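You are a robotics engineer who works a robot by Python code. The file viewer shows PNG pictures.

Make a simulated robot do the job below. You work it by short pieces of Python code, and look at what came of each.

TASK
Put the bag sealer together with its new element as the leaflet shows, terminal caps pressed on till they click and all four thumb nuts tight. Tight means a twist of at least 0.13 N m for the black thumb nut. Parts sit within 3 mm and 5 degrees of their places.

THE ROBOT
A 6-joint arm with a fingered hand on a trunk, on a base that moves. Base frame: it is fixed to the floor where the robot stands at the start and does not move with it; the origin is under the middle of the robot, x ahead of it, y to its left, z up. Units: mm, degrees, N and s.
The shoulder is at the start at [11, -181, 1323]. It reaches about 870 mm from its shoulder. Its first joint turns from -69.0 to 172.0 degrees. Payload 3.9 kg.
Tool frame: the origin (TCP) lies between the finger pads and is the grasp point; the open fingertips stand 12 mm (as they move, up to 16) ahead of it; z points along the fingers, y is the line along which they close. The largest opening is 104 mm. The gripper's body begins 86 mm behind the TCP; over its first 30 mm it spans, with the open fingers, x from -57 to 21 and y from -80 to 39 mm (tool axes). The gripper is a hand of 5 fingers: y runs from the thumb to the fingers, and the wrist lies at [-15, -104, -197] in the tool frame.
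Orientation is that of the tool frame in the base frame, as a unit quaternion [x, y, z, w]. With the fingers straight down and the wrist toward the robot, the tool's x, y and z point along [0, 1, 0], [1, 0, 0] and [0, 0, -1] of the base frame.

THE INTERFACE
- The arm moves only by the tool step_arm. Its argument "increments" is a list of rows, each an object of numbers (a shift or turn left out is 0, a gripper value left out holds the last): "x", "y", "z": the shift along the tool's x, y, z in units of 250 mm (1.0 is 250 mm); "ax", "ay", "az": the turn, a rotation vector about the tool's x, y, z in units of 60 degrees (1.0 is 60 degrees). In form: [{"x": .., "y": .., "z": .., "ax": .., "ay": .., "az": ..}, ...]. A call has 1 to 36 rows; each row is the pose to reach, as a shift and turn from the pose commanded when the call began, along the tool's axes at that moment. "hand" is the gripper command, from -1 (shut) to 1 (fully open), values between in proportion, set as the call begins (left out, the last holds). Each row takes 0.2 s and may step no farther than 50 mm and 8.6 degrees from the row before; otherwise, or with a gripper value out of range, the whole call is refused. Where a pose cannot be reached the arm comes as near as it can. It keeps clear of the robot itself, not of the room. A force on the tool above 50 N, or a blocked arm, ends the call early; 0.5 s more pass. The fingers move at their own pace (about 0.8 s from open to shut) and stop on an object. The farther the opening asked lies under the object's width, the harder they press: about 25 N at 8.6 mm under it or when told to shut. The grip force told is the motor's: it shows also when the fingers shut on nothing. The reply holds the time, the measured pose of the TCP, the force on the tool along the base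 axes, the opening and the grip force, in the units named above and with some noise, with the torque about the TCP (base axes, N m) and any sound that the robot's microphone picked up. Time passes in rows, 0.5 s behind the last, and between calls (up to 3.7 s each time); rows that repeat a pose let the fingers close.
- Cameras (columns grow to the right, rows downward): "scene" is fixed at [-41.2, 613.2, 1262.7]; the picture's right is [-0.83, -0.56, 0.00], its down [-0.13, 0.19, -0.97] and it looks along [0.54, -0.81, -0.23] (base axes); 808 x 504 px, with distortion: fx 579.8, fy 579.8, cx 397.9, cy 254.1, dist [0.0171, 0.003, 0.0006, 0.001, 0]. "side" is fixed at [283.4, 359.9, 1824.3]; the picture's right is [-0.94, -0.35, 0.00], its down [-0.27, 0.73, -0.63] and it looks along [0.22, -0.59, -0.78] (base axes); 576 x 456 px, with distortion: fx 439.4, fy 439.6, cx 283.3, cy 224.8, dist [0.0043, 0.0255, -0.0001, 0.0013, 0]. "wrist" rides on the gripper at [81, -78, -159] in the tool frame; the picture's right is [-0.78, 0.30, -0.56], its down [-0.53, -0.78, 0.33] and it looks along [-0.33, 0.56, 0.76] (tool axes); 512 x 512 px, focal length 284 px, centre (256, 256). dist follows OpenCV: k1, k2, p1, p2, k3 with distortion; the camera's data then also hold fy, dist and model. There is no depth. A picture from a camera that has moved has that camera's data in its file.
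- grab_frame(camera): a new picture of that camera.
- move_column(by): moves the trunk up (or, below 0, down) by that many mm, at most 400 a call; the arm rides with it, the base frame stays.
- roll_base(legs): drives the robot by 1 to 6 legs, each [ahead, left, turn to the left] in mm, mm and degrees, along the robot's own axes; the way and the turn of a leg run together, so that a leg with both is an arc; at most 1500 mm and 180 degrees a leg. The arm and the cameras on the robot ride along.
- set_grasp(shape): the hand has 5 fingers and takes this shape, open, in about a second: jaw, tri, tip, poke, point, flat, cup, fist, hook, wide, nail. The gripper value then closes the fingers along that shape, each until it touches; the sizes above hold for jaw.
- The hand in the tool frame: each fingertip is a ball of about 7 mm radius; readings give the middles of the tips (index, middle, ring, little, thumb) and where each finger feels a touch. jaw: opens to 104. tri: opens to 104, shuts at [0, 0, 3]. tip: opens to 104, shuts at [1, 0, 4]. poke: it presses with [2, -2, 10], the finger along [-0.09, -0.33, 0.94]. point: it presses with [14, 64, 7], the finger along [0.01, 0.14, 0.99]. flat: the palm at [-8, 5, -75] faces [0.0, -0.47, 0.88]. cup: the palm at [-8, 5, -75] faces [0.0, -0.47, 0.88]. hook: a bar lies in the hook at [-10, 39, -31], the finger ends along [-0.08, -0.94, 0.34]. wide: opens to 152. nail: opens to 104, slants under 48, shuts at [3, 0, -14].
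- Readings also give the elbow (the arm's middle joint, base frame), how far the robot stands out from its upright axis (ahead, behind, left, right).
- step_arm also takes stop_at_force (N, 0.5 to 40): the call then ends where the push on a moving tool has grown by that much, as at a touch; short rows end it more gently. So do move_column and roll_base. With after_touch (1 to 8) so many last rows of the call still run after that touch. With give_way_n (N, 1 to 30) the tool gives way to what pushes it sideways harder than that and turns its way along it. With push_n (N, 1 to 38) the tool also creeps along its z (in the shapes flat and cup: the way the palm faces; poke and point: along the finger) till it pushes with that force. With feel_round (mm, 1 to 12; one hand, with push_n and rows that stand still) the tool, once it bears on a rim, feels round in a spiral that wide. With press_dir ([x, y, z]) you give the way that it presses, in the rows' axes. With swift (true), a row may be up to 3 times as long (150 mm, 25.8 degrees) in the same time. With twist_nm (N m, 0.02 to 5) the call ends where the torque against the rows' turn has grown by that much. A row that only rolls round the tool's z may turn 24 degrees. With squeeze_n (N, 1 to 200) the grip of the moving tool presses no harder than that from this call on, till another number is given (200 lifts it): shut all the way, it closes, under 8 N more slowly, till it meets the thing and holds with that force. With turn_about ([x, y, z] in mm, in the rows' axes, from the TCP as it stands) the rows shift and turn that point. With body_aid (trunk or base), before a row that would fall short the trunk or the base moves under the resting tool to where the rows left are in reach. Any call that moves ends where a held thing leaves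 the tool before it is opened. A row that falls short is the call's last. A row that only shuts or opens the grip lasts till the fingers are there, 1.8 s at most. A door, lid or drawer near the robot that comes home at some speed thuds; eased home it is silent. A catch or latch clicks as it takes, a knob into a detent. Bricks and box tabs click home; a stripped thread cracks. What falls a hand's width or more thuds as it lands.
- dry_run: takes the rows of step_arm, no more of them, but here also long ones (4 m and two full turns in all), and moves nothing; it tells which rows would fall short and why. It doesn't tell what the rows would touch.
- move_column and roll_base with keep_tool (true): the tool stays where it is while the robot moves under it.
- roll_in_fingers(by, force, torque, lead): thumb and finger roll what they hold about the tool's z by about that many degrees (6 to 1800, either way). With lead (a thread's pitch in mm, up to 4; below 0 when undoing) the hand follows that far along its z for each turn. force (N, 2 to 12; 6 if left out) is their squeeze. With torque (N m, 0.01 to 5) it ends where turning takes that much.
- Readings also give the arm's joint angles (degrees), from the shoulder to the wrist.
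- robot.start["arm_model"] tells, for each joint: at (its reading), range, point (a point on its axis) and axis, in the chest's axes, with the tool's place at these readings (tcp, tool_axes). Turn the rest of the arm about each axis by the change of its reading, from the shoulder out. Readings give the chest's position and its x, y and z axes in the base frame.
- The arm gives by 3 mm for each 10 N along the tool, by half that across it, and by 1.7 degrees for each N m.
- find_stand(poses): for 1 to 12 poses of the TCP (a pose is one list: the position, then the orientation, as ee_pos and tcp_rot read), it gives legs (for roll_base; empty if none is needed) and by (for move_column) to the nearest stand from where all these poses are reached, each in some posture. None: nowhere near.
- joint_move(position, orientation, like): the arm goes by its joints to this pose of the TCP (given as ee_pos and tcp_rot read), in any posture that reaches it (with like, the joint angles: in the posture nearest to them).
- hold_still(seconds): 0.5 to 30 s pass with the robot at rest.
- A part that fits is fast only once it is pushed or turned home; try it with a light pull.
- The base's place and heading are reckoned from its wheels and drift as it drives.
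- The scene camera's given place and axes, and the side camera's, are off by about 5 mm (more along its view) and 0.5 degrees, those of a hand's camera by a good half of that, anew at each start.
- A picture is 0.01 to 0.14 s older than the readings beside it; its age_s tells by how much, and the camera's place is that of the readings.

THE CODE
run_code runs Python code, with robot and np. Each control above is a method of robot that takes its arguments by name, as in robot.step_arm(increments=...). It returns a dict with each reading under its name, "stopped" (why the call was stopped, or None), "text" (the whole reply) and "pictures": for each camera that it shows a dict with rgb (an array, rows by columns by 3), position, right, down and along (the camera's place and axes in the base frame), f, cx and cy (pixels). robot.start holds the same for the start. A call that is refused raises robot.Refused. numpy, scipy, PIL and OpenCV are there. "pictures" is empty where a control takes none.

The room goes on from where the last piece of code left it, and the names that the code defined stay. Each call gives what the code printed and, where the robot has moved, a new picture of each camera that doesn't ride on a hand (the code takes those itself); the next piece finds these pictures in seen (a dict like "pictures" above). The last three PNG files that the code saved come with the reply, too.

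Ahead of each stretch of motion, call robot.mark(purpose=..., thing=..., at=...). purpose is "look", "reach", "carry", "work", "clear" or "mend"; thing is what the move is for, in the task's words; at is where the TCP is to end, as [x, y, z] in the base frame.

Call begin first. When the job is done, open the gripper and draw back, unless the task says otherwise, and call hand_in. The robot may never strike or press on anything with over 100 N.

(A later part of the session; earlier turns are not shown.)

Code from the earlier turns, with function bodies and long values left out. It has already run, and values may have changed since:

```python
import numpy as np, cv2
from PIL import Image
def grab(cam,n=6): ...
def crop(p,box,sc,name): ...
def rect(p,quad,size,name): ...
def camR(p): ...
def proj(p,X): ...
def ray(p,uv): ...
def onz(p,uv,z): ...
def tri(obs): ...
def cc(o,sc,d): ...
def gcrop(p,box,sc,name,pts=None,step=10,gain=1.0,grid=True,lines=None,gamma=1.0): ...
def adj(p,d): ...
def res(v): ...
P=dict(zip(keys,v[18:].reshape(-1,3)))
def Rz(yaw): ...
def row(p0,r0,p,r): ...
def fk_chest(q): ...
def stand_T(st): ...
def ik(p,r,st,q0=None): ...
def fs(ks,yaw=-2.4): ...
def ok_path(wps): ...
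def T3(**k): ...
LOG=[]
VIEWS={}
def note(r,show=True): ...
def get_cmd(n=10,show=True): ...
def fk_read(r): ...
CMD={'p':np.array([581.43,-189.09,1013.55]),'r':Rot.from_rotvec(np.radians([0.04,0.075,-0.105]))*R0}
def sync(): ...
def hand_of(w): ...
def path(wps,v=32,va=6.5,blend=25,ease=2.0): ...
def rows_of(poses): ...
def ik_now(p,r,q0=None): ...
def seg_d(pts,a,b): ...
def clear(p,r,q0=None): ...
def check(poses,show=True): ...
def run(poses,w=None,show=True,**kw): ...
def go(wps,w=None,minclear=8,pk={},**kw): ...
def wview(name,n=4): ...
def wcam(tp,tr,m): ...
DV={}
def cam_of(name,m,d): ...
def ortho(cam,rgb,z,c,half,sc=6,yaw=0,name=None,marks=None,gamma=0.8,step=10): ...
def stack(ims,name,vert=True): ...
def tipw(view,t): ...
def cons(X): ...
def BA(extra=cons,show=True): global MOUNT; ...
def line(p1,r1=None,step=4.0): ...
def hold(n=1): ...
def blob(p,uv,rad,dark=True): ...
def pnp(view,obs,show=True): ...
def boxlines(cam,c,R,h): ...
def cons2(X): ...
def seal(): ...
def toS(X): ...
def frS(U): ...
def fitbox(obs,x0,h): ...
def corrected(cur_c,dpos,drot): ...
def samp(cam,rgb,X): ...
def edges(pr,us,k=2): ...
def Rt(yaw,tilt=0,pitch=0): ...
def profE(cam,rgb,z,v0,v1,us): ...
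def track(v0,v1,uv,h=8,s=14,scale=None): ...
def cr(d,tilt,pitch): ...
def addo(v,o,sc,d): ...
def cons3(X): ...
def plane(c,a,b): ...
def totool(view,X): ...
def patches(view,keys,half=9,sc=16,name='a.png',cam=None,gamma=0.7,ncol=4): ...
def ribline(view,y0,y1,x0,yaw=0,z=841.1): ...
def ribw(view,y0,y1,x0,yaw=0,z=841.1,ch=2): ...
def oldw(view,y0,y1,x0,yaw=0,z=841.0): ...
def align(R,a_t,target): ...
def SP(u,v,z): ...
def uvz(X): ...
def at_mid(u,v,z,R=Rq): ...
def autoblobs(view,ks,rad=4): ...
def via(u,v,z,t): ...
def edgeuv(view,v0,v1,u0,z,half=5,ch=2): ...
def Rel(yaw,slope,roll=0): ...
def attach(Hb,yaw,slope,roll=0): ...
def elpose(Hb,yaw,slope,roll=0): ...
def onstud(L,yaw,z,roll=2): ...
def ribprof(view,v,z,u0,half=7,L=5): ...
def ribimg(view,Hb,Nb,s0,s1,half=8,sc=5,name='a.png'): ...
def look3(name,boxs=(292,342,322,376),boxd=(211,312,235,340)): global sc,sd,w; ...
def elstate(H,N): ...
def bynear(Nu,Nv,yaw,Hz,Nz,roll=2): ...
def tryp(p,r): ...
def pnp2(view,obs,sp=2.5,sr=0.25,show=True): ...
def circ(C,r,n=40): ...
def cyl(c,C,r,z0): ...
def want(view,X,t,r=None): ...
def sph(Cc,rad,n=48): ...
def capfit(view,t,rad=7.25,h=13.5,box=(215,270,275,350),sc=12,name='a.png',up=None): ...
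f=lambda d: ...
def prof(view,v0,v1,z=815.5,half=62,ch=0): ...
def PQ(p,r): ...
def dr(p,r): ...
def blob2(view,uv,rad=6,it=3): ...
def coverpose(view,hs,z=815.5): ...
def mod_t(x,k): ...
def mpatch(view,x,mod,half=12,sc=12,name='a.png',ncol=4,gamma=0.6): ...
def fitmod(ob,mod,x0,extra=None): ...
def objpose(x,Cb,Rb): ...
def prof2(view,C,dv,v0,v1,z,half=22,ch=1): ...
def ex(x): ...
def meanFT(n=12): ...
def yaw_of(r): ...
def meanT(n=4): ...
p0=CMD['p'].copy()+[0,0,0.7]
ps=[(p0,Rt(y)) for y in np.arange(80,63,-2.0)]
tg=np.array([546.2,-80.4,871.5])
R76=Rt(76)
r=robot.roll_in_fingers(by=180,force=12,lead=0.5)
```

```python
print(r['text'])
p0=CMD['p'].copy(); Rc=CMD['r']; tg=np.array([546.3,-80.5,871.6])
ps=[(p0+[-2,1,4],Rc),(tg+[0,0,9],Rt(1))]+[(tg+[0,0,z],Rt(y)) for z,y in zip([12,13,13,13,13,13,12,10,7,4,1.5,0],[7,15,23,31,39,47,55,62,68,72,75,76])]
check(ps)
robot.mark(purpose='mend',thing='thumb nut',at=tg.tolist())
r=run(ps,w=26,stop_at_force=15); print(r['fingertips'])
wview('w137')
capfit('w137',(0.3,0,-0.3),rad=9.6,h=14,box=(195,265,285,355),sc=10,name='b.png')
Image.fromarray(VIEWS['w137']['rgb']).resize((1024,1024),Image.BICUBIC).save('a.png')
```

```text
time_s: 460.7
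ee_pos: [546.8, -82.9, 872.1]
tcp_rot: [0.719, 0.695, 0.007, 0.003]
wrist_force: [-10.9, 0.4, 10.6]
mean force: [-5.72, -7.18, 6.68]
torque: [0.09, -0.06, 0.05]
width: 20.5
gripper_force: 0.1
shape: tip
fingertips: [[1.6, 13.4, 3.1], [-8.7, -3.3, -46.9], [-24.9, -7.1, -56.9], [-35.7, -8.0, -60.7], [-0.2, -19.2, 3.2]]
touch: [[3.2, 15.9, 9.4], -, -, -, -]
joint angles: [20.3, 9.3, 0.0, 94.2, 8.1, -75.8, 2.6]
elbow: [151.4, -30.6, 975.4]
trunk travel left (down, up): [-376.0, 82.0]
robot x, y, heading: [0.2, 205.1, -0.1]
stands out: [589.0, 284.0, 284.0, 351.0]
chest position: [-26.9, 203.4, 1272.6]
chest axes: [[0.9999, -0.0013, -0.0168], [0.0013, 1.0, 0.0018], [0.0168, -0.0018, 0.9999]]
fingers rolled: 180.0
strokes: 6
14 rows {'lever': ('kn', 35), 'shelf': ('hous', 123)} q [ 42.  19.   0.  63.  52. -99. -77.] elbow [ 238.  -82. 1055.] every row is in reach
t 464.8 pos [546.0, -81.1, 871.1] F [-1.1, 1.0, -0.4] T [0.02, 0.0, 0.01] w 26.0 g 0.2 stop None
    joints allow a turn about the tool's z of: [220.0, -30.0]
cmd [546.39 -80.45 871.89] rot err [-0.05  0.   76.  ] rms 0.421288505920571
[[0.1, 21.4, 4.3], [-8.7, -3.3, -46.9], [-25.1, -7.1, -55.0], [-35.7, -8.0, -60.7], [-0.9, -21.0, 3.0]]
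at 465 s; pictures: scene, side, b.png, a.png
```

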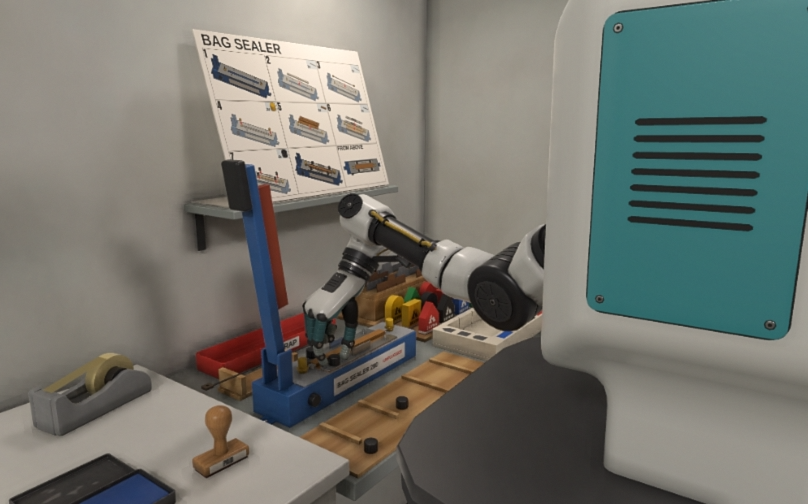

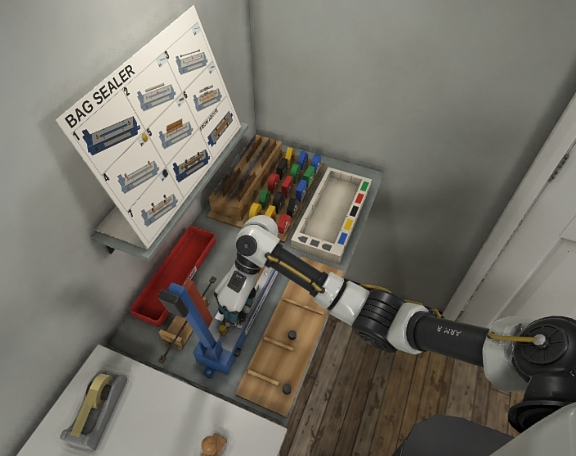

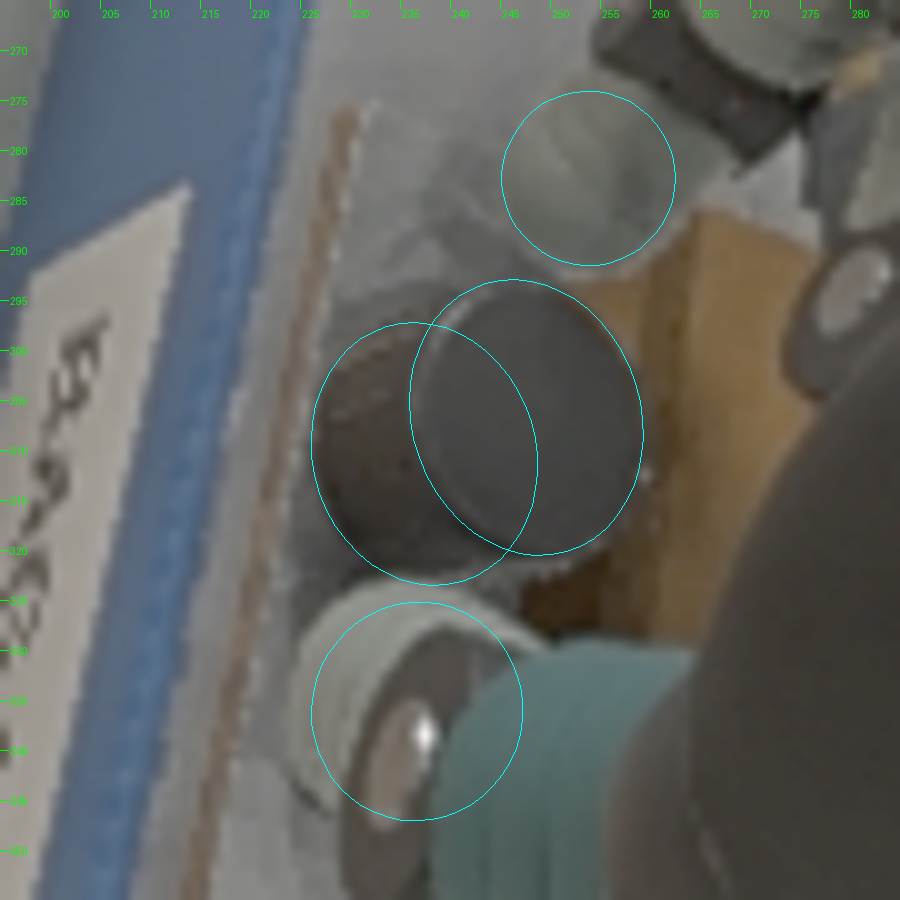

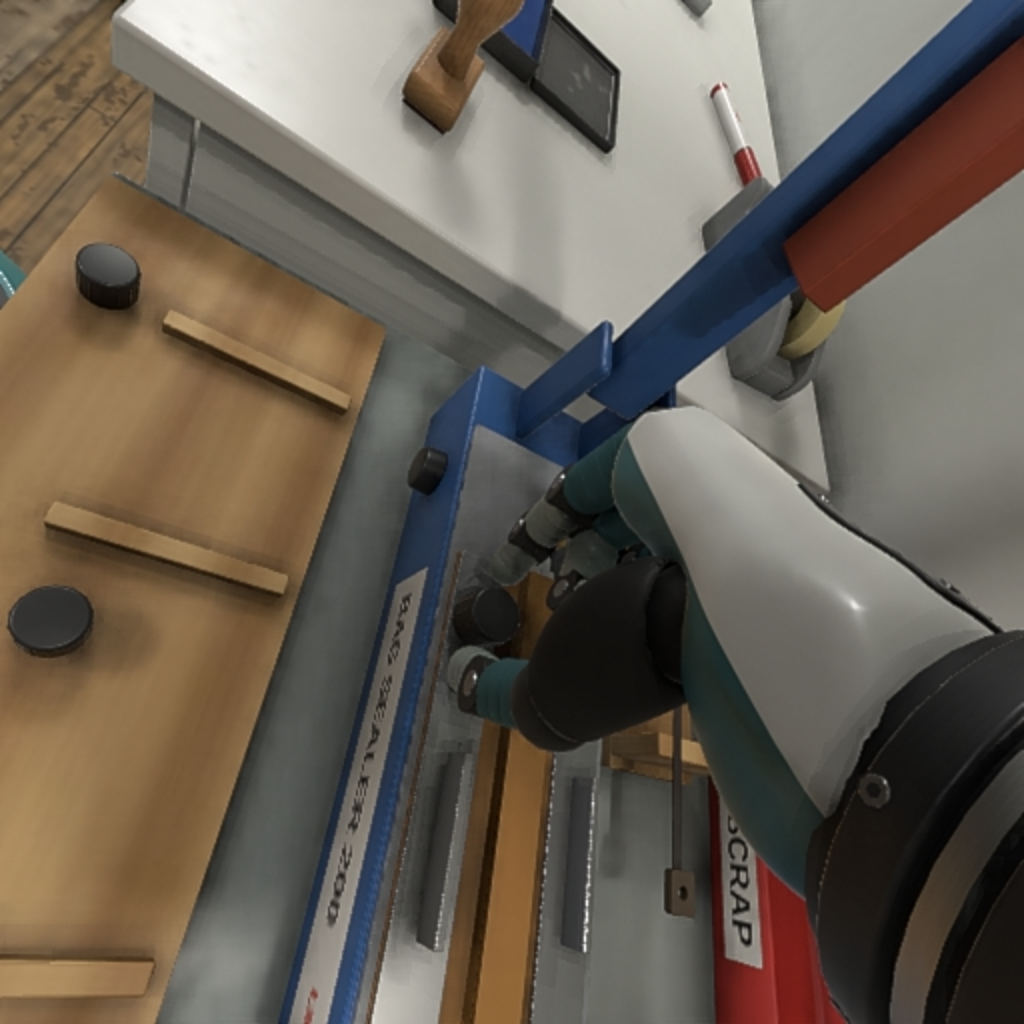

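```python
tg=CMD['p']+[0.3,-0.1,0]
robot.mark(purpose='work',thing='thumb nut',at=tg.tolist())
r=run([(tg,R76)]*4,hand=-1,squeeze_n=25); print(r['fingertips'])
wview('w138')
capfit('w138',(0.3,0,-0.3),rad=9.6,h=14,box=(195,265,285,355),sc=10,name='a.png')
F=np.array(r['mean force']) if 'mean force' in r else np.array(r['wrist_force']); print(F, R76.inv().apply(F))
```

```text
t 467.1 pos [547.5, -80.0, 870.4] F [0.4, -2.1, -0.9] T [0.06, -0.03, 0.02] w 11.7 g 25.0 stop None
    mean force: [1.08, -0.25, -0.1]
    touch: [[0.8, 8.1, 3.6], -, -, -, [0.1, -9.6, 1.8]]
    joints allow a turn about the tool's z of: [220.0, -30.0]
[[1.6, 13.3, 4.0], [-8.4, -2.1, -58.2], [-25.4, -4.8, -65.3], [-37.0, -5.8, -69.5], [0.4, -14.3, 3.0]]
[ 1.08 -0.25 -0.1 ] [-1.11  0.02  0.1 ]
at 467 s; pictures: scene, side, a.png
```

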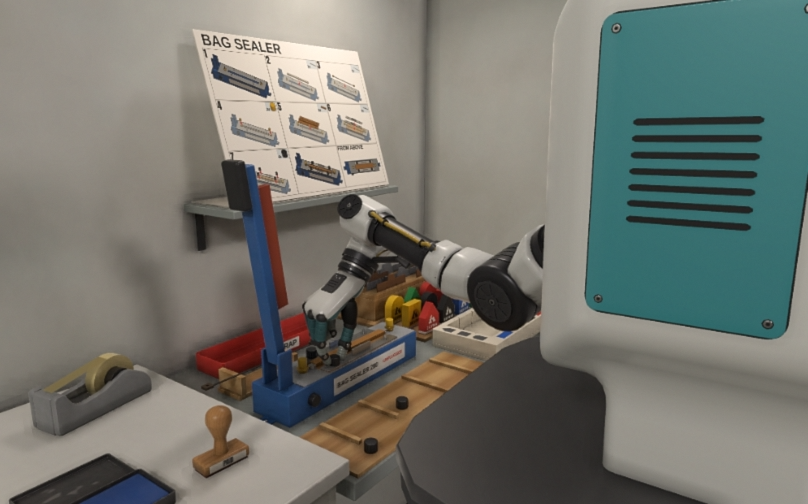

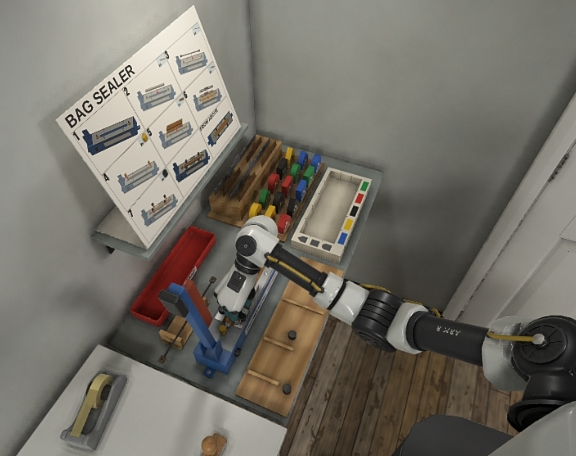

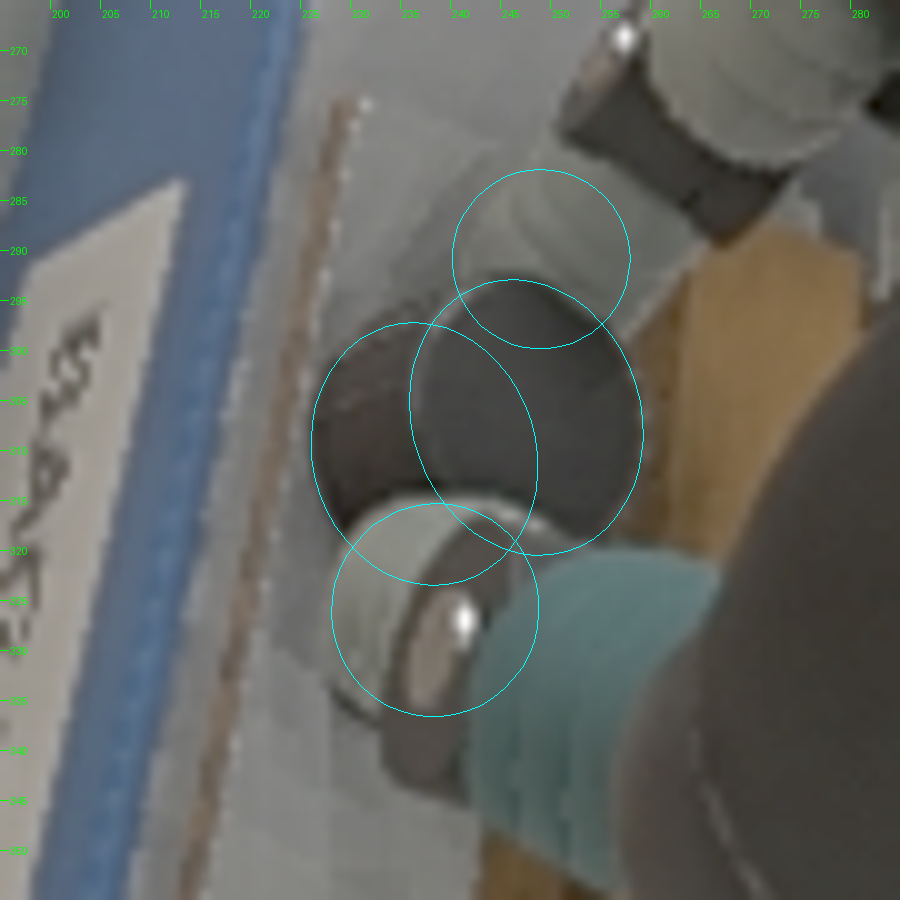

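```python
def twist_step(dy,shift=(0,0,0),nm=0.17,n=2,step=1.75):
    y0=np.degrees(np.arctan2(*CMD['r'].apply([0,1,0])[[1,0]])); k=max(1,int(round(dy/step))); p=CMD['p']+CMD['r'].apply(shift)
    r=run([(p,Rt(y0-dy*(i+1)/k)) for i in range(k)],twist_nm=nm)
    rs=[robot.hold_still(seconds=0.5) for i in range(n)]
    T=[r['torque'][2]]+[q['torque'][2] for q in rs]; F=np.mean([q['mean force'] for q in rs],0)
    print('yaw',round(yaw_of(r),1),'Tz',T,round(np.mean(T),3),'Ftool',CMD['r'].inv().apply(F).round(1),r['fingertips'][0],r['fingertips'][4])
    return np.mean(T),CMD['r'].inv().apply(F)
twist_step(7,shift=(0.4,0,0))
wview('w139')
capfit('w139',(0.3,0,-0.3),rad=9.6,h=14,box=(195,265,285,355),sc=10,name='a.png')
```

```text
t 468.1 pos [546.8, -80.5, 870.8] F [3.1, -0.6, -2.1] T [0.04, 0.0, 0.01] w 11.6 g 25.2 stop None
    touch: [[0.1, 8.9, 3.2], -, -, -, [-0.8, -9.8, 0.3]]
    joints allow a turn about the tool's z of: [210.0, -40.0]
cmd [546.49 -80.31 871.68] rot err [ 0.01  0.05 69.  ] rms 0.42205027828707503
yaw 69.4 Tz [0.01, 0.04, 0.06] 0.037 Ftool [-3.   0.4  2.4] [1.6, 13.3, 4.0] [-1.7, -14.1, 3.1]
at 469 s; pictures: scene, side, a.png
```

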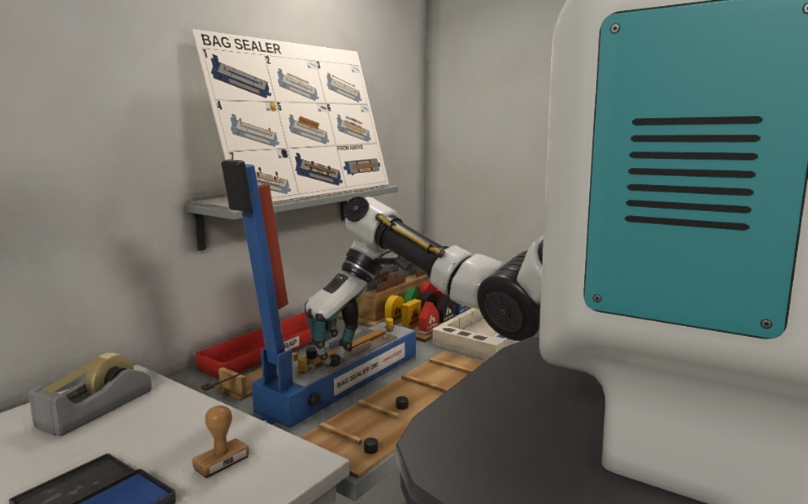

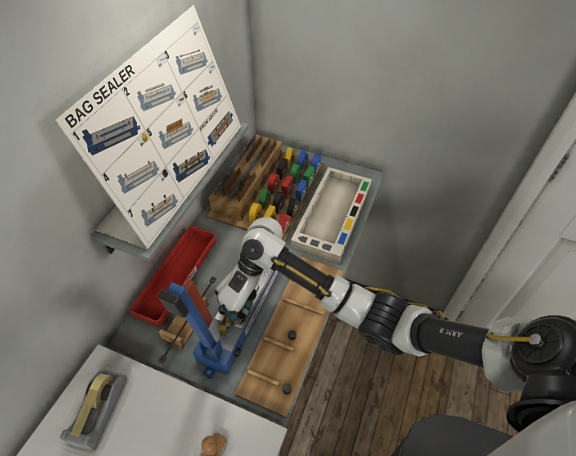

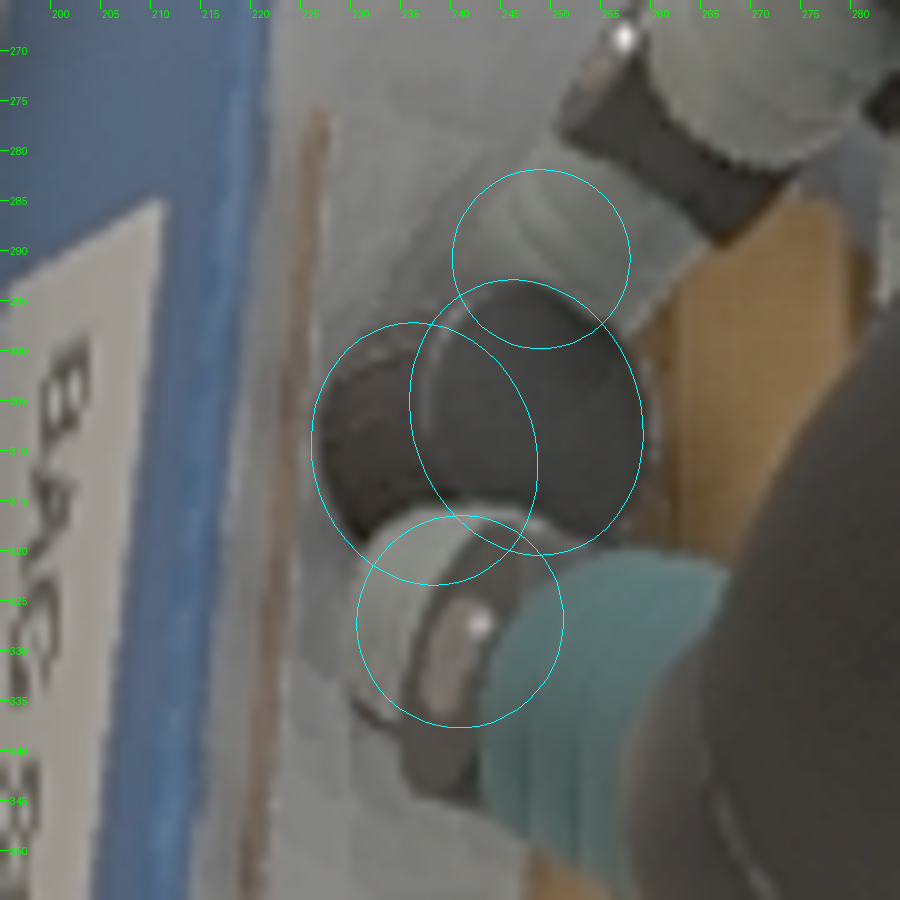

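```python
twist_step(10,shift=(-0.5,0,0))
wview('w140')
capfit('w140',(0.3,0,-0.3),rad=9.6,h=14,box=(195,265,285,355),sc=10,name='a.png')
```

```text
t 470.5 pos [547.3, -80.1, 870.4] F [0.7, -0.2, -3.5] T [0.04, -0.01, 0.13] w 11.5 g 25.1 stop None
    touch: [[0.9, 8.8, 3.4], -, -, -, [-1.5, -9.6, 2.3]]
    joints allow a turn about the tool's z of: [200.0, -50.0]
cmd [546.78 -80.02 871.79] rot err [ 0.05 -0.04 59.01] rms 0.4344688542667888
yaw 59.5 Tz [0.13, 0.11, 0.15] 0.13 Ftool [0.7 0.8 3.4] [2.1, 11.2, 4.2] [-1.7, -14.2, 2.9]
at 471 s; pictures: scene, side, a.png
```

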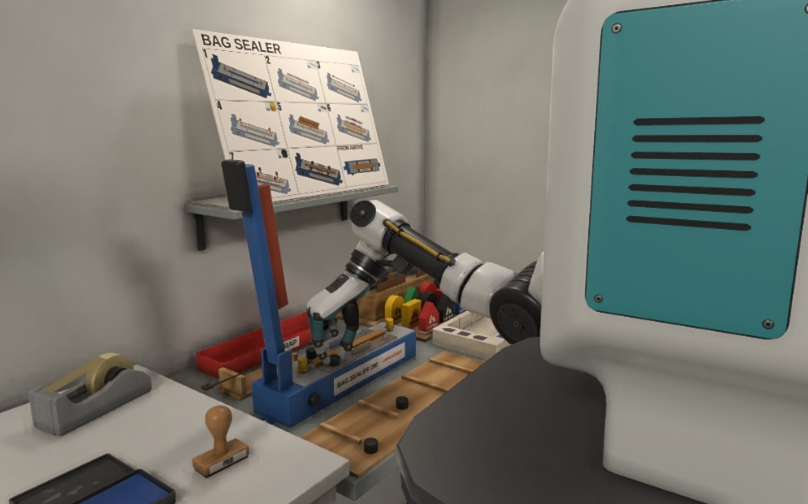

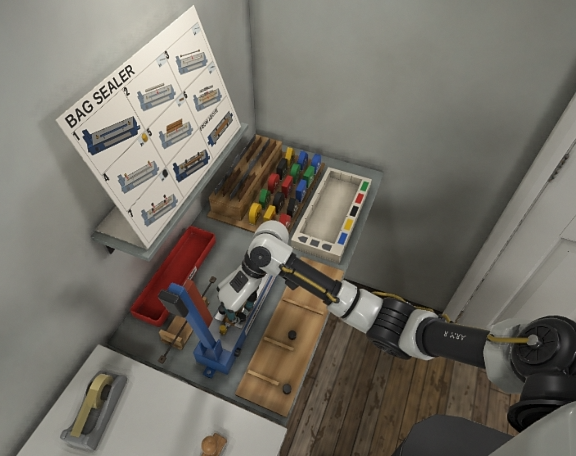

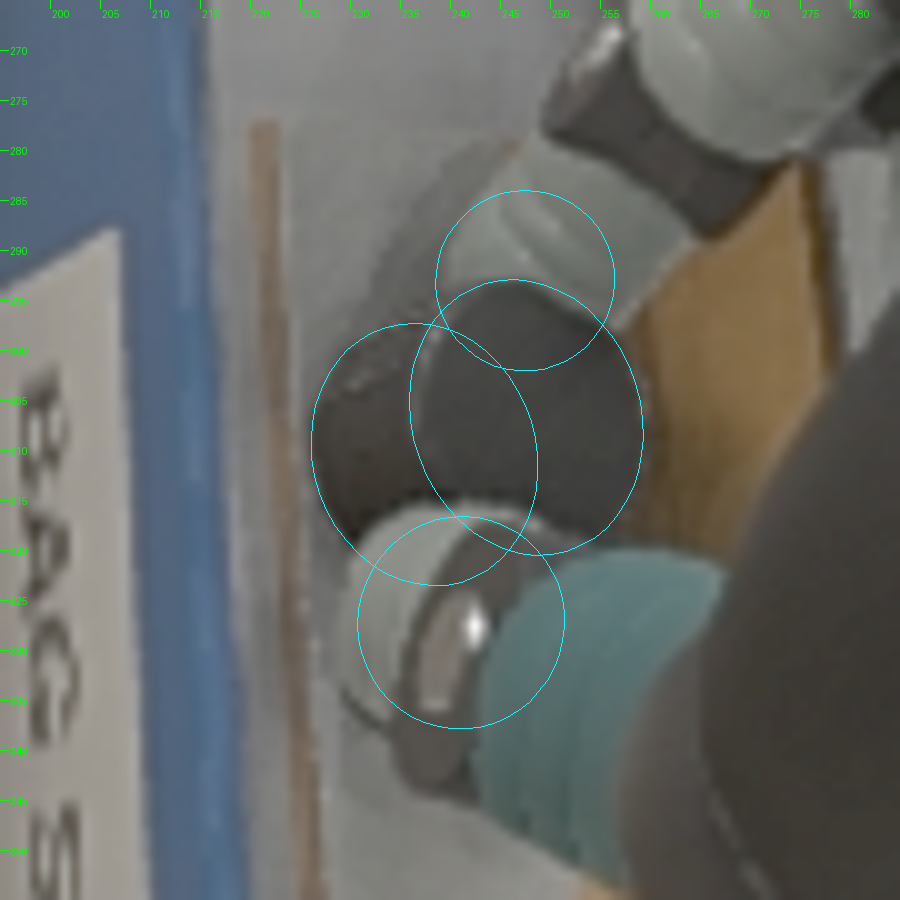

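```python
twist_step(5,shift=(0,0,0.4),nm=0.07,n=3)
wview('w141')
capfit('w141',(0.3,0,-0.3),rad=9.6,h=14,box=(195,265,285,355),sc=10,name='a.png')
```

```text
t 473.0 pos [546.8, -79.8, 870.2] F [2.2, -0.1, 0.9] T [0.06, 0.0, 0.23] w 11.0 g 24.8 stop stopped in row 3: the torque grew by the amount asked; the commanded pose is now the measured one
    touch: [[1.2, 9.3, 2.6], -, -, -, [0.0, -9.5, 2.0]]
    joints allow a turn about the tool's z of: [190.0, -50.0]
    stopped in row 3: the torque grew by the amount asked; the commanded pose is now the measured one
cmd [546.72 -79.96 869.62] rot err [-0.03 -0.07 54.41] rms 0.42910084488688105
yaw 54.7 Tz [0.23, 0.28, 0.25, 0.28] 0.26 Ftool [-2.   1.3  0.1] [2.1, 11.2, 4.2] [-1.7, -14.2, 2.9]
at 475 s; pictures: scene, side, a.png
```

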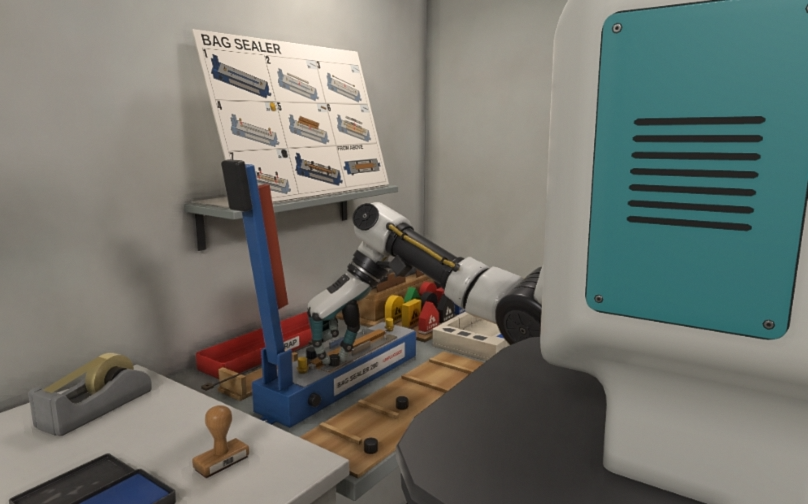

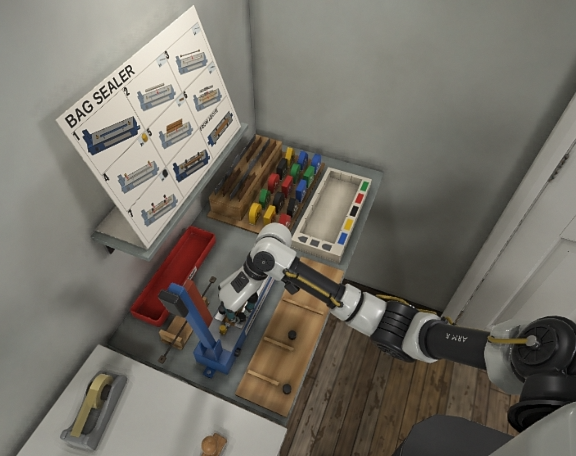

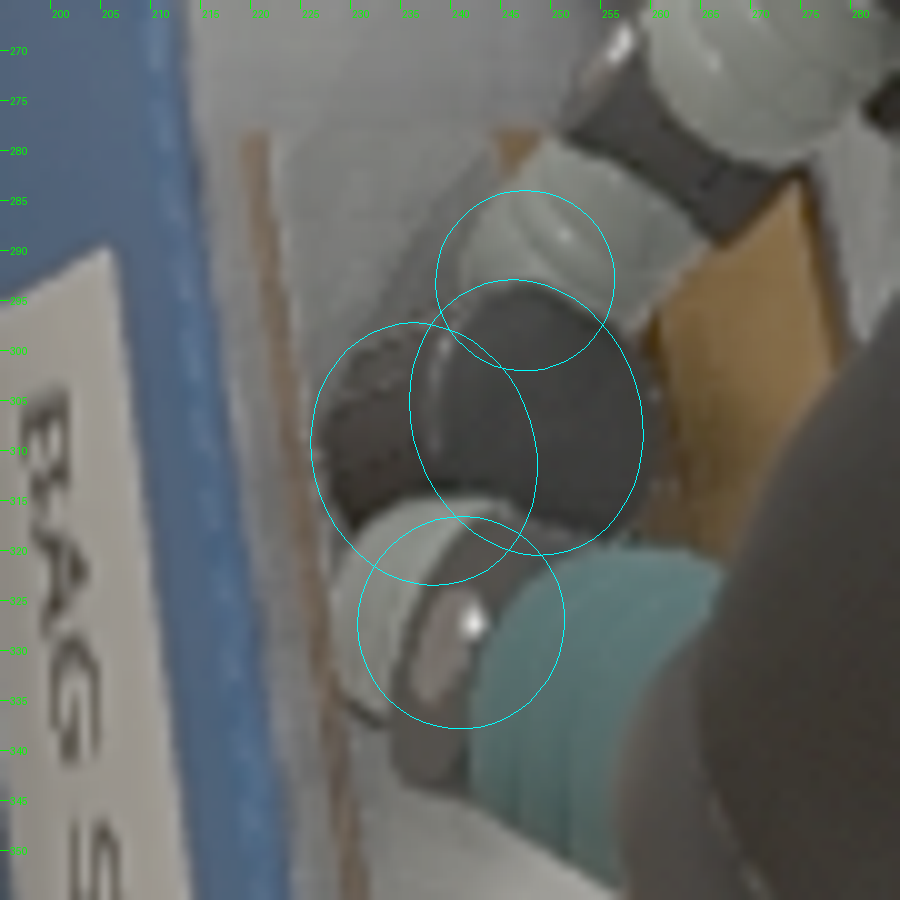

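```python
print([l for q in LOG[-40:] for l in q['text'].split('\n') if 'sound' in l.lower() or 'crack' in l.lower()])
for dz in (0,50,100):
    for k,ys in (('sFF',(60,65,70,75)),('sFB',(40,45,50,55,60,65))):
        print(dz,k,[(y,round(clear(np.r_[P[k][:2],886+dz],Rt(y))[0][3]),round(float(clear(np.r_[P[k][:2],886+dz],Rt(y))[1]),1)) for y in ys])
for k in ('n4','n1'):
    for yaw in (-40,-20,0,15,30,45):
        p=np.r_[P[k][:2],821]; q,e,o,pt=clear(p,Rt(yaw)); print(k,yaw,q.round(0),np.round(e,1),o,dr(p,Rt(yaw))[:120])
```

```text
[]
0 sFF [(60, 53, 0.0), (65, 47, 0.0), (70, 40, 0.0), (75, 25, 0.0)]
0 sFB [(40, 47, 0.0), (45, 39, 0.0), (50, 23, 0.0), (55, 20, 5.8), (60, 20, 11.7), (65, 20, 17.4)]
50 sFF [(60, 61, 0.0), (65, 56, 0.0), (70, 51, 0.0), (75, 44, 0.0)]
50 sFB [(40, 55, 0.0), (45, 50, 0.0), (50, 43, 0.0), (55, 32, 0.0), (60, 20, 3.4), (65, 20, 9.3)]
100 sFF [(60, 66, 0.0), (65, 62, 0.0), (70, 57, 0.0), (75, 51, 0.0)]
100 sFB [(40, 61, 0.0), (45, 56, 0.0), (50, 50, 0.0), (55, 43, 0.0), (60, 32, 0.0), (65, 19, 3.7)]
n4 -40 [ -6. -26.   0. 108. -47. -68.  34.] 0.0 {'lever': ('kn', 116), 'shelf': ('kn', 329)} would fall short: row 1 (row 1: the arm would meet the robot's body; short by 79.0 mm and 38.0 degrees; the last pose is
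n4 -20 [ -7. -22.   0. 114. -29. -68.  11.] 0.0 {'lever': ('kn', 113), 'shelf': ('kn', 327)} would fall short: row 1 (row 1: the arm would meet the robot's body; short by 67.0 mm and 26.0 degrees; no clear posture
n4 0 [ -7. -14.   0. 119. -10. -73.  -7.] 0.0 {'lever': ('kn', 113), 'shelf': ('kn', 324)} would fall short: row 1 (row 1: the arm would meet the robot's body; short by 49.0 mm and 14.0 degrees; the last pose is
n4 15 [ -6.  -7.   0. 120.   4. -77. -18.] 0.0 {'lever': ('kn', 105), 'shelf': ('kn', 317)} would fall short: row 1 (row 1: the arm would meet the robot's body; short by 33.0 mm and 6.0 degrees; the last pose is 
n4 30 [ -5.   0.   0. 120.  18. -81. -27.] 0.0 {'lever': ('kn', 97), 'shelf': ('kn', 313)} every row is in reach
n4 45 [ -2.   6.   0. 118.  31. -86. -37.] 0.0 {'lever': ('kn', 94), 'shelf': ('kn', 312)} every row is in reach
n1 -40 [  0.   2.   0. 107. -21. -77.  40.] 0.0 {'lever': ('cam', 127), 'shelf': ('cam', 289)} every row is in reach
n1 -20 [ -3.  10.   0. 111.  -5. -73.  24.] 0.0 {'lever': ('kn', 135), 'shelf': ('kn', 296)} every row is in reach
n1 0 [ -5.  19.   0. 113.  15. -69.   8.] 0.0 {'lever': ('kn', 126), 'shelf': ('kn', 295)} every row is in reach
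n1 15 [ -4.  25.   0. 112.  30. -68.  -6.] 0.0 {'lever': ('kn', 122), 'shelf': ('kn', 288)} every row is in reach
n1 30 [ -2.  30.   0. 110.  44. -69. -21.] 0.0 {'lever': ('kn', 121), 'shelf': ('kn', 283)} every row is in reach
n1 45 [  1.  33.   0. 106.  56. -73. -37.] 0.0 {'lever': ('kn', 121), 'shelf': ('kn', 281)} every row is in reach
at 475 s; pictures: scene, side
```

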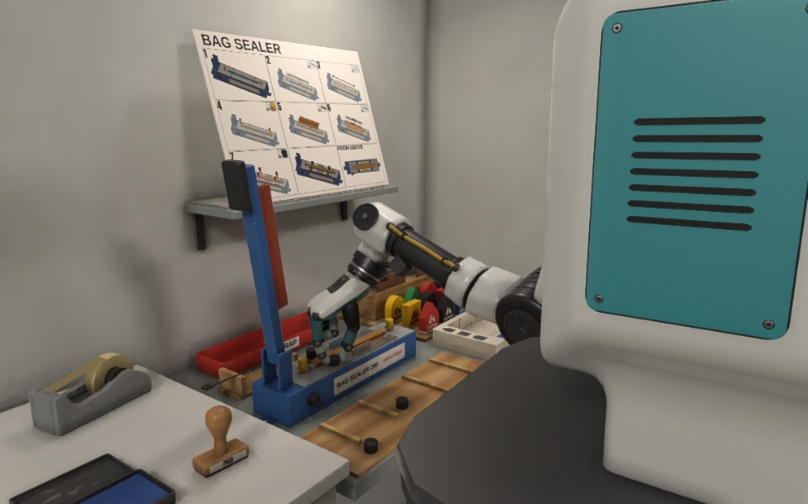

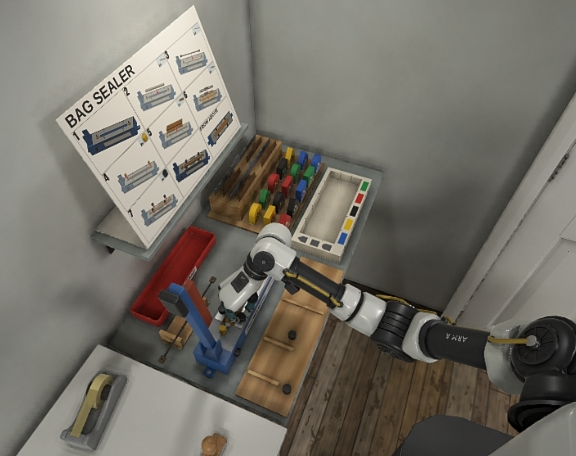

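```python
p0=CMD['p'].copy(); Rc=CMD['r']; R45=Rt(45); hv=np.r_[P['n4'][:2],839.0]
pp=path([(p0+[0,0,30],Rc),(np.array([490,-40,897]),Rt(50)),(hv+[12,-6,32],R45),(hv,R45)],v=34,blend=18)
ps=[(p0+[0,0,2],Rc),(p0+[0,0,9],Rc),(p0+[0,0,21],Rc)]+pp[1:]; check(ps); print(np.array([p for p,r in ps]).round(0))
robot.mark(purpose='reach',thing='thumb nut',at=hv.tolist())
r=run(ps,w=27)
wview('w142'); DV['w142']=np.r_[np.array(r['ee_pos'])-CMD['p']+[0.5,1.2,1.0],0,0,0]
Image.fromarray(VIEWS['w142']['rgb']).resize((1024,1024),Image.BICUBIC).save('b.png')
P['tNF']=np.r_[P['sNF'][:2],873.3]
org=patches('w142',['n4','capA','n1','tNF'],half=18,sc=8); print(org)
```

```text
12 rows {'lever': ('kn', 27), 'shelf': ('hand', 142)} q [ -1.   7.   0. 121.  31. -89. -36.] elbow [ 31. -16. 941.] every row is in reach
[[547. -80. 872.]
 [547. -80. 879.]
 [547. -80. 891.]
 [540. -76. 897.]
 [518. -59. 898.]
 [493. -42. 896.]
 [468. -25. 891.]
 [444.  -8. 883.]
 [420.   9. 876.]
 [400.  22. 862.]
 [393.  26. 845.]
 [391.  27. 839.]]
t 478.2 pos [391.8, 26.6, 838.8] F [0.0, 0.3, 0.9] T [0.0, 0.0, -0.01] w 27.6 g 0.0 stop None
    joints allow a turn about the tool's z of: [10.0, -50.0]
{'n4': (216, 295), 'capA': (421, 288), 'n1': (308, 448), 'tNF': (425, 349)}
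at 478 s; pictures: scene, side, b.png, a.png
```

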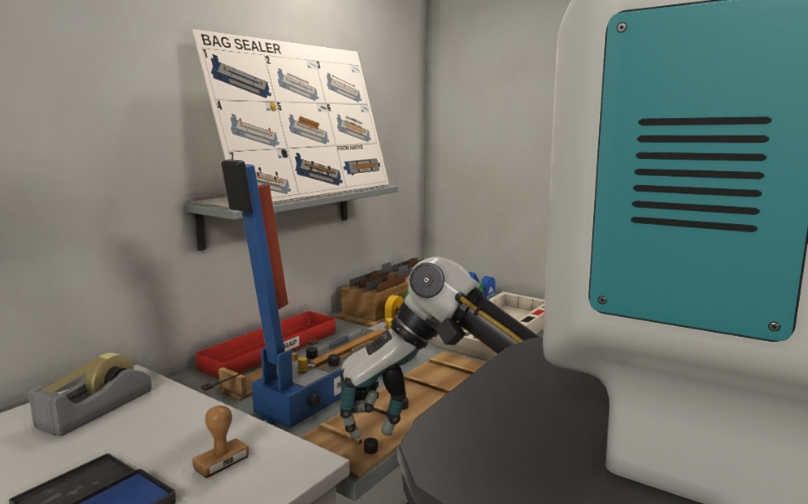

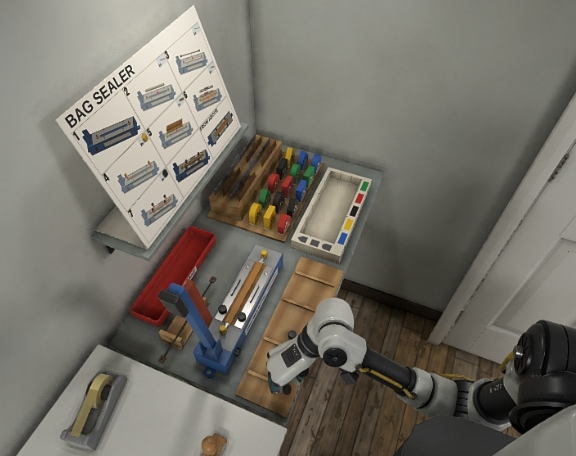

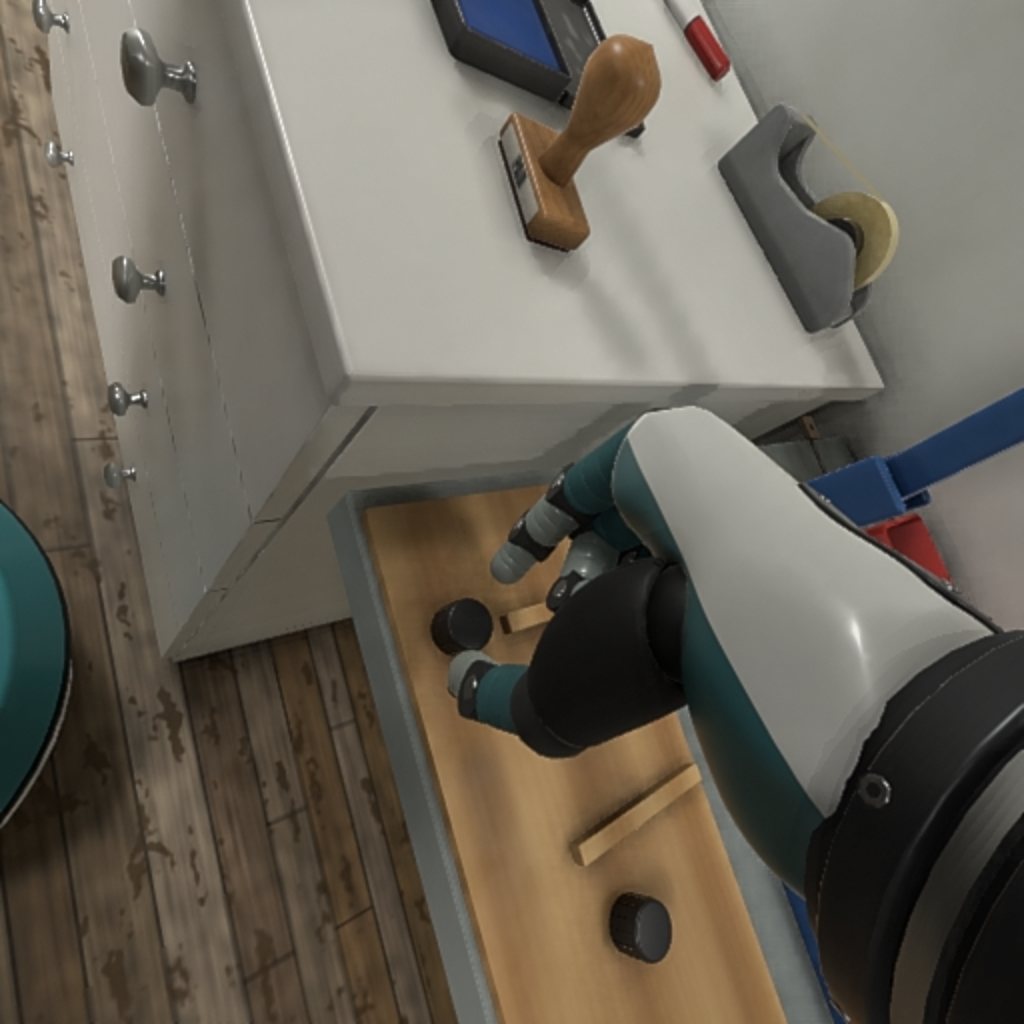

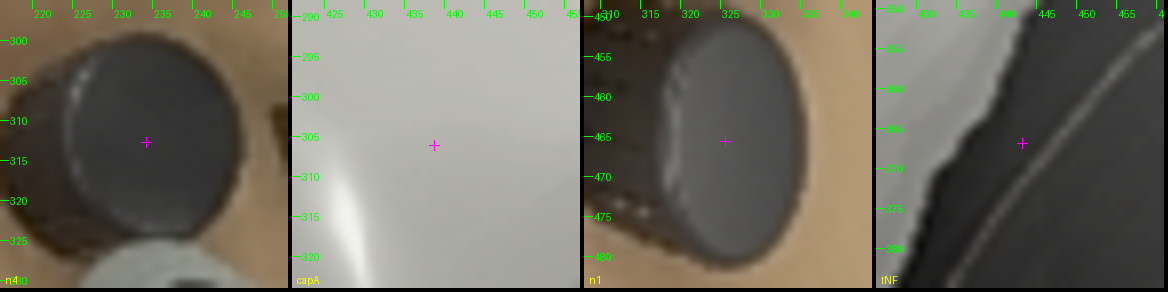

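```python
c=pnp2('w142',{'n4':(235.05,311.8),'n1':(326.7,465.3)},sp=1.5)
e=np.array(r['ee_pos'])-CMD['p']; tg=want('w142',P['n4'],(-0.1,-0.5,0))+0.5*e
print(totool('w142',P['n4']),tg,e)
assert np.linalg.norm(tg-[390.9,27.1,821.3])<2.5
robot.mark(purpose='reach',thing='thumb nut',at=tg.tolist())
r=run(path([(tg,R45)],v=8,ease=1),stop_at_force=6)
wview('w143')
capfit('w143',(-0.15,-0.3,0),rad=9.6,h=14,box=(205,265,285,355),sc=10)
```

```text
w142 [ 1.11  0.23 -0.27  0.03  0.    0.05] {'n4': [0.0, 0.0], 'n1': [-0.0, -0.0]}
[ 0.62 -0.95 16.4 ] [390.53  27.04 822.5 ] [ 0.88 -0.48 -0.2 ]
t 479.4 pos [390.8, 25.7, 823.3] F [0.4, 0.2, 0.1] T [0.01, -0.03, -0.01] w 27.6 g 0.1 stop None
    joints allow a turn about the tool's z of: [10.0, -50.0]
cmd [390.55  26.67 822.  ] rot err [ 0.01 -0.06 45.  ] rms 0.3340055547581331
at 479 s; pictures: scene, side, a.png
```

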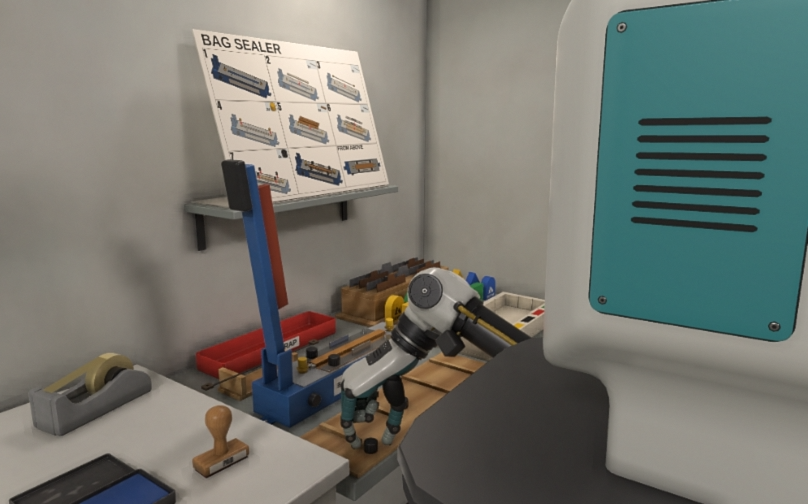

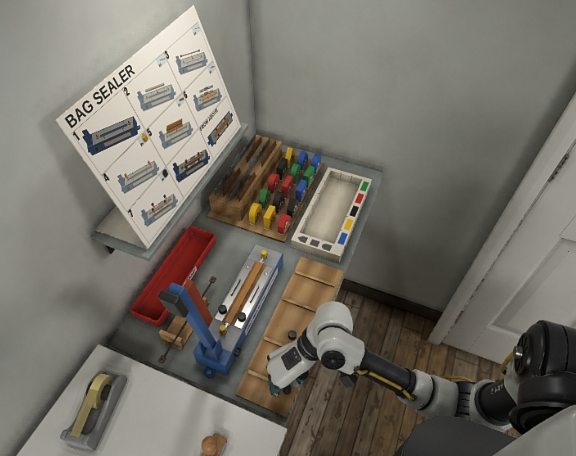

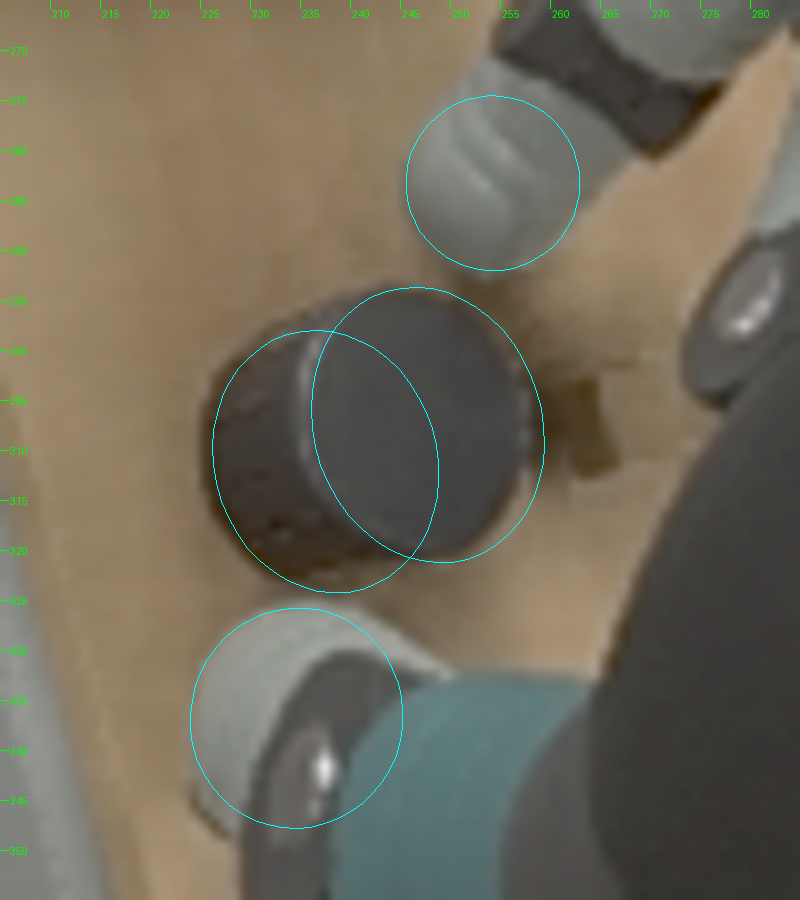

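```python
tg=CMD['p']+[0,0.2,-1.3]
r=run([(tg,R45)]*5,hand=-1,squeeze_n=5); print(r['fingertips'])
wview('w144')
capfit('w144',(-0.15,-0.3,0),rad=9.6,h=14,box=(205,265,285,355),sc=10)
```

```text
t 480.9 pos [390.4, 28.0, 821.5] F [0.2, -0.2, -0.7] T [0.0, 0.03, 0.01] w 11.7 g 5.5 stop None
    mean force: [-0.12, -0.11, 0.18]
    touch: [[-0.4, 8.5, 5.0], -, -, -, [-0.7, -10.5, 2.6]]
    joints allow a turn about the tool's z of: [10.0, -50.0]
[[0.6, 13.5, 4.7], [-8.0, -3.8, -53.3], [-25.0, -6.7, -60.6], [-36.1, -8.1, -67.7], [0.1, -15.5, 2.9]]
at 481 s; pictures: scene, side, a.png
```

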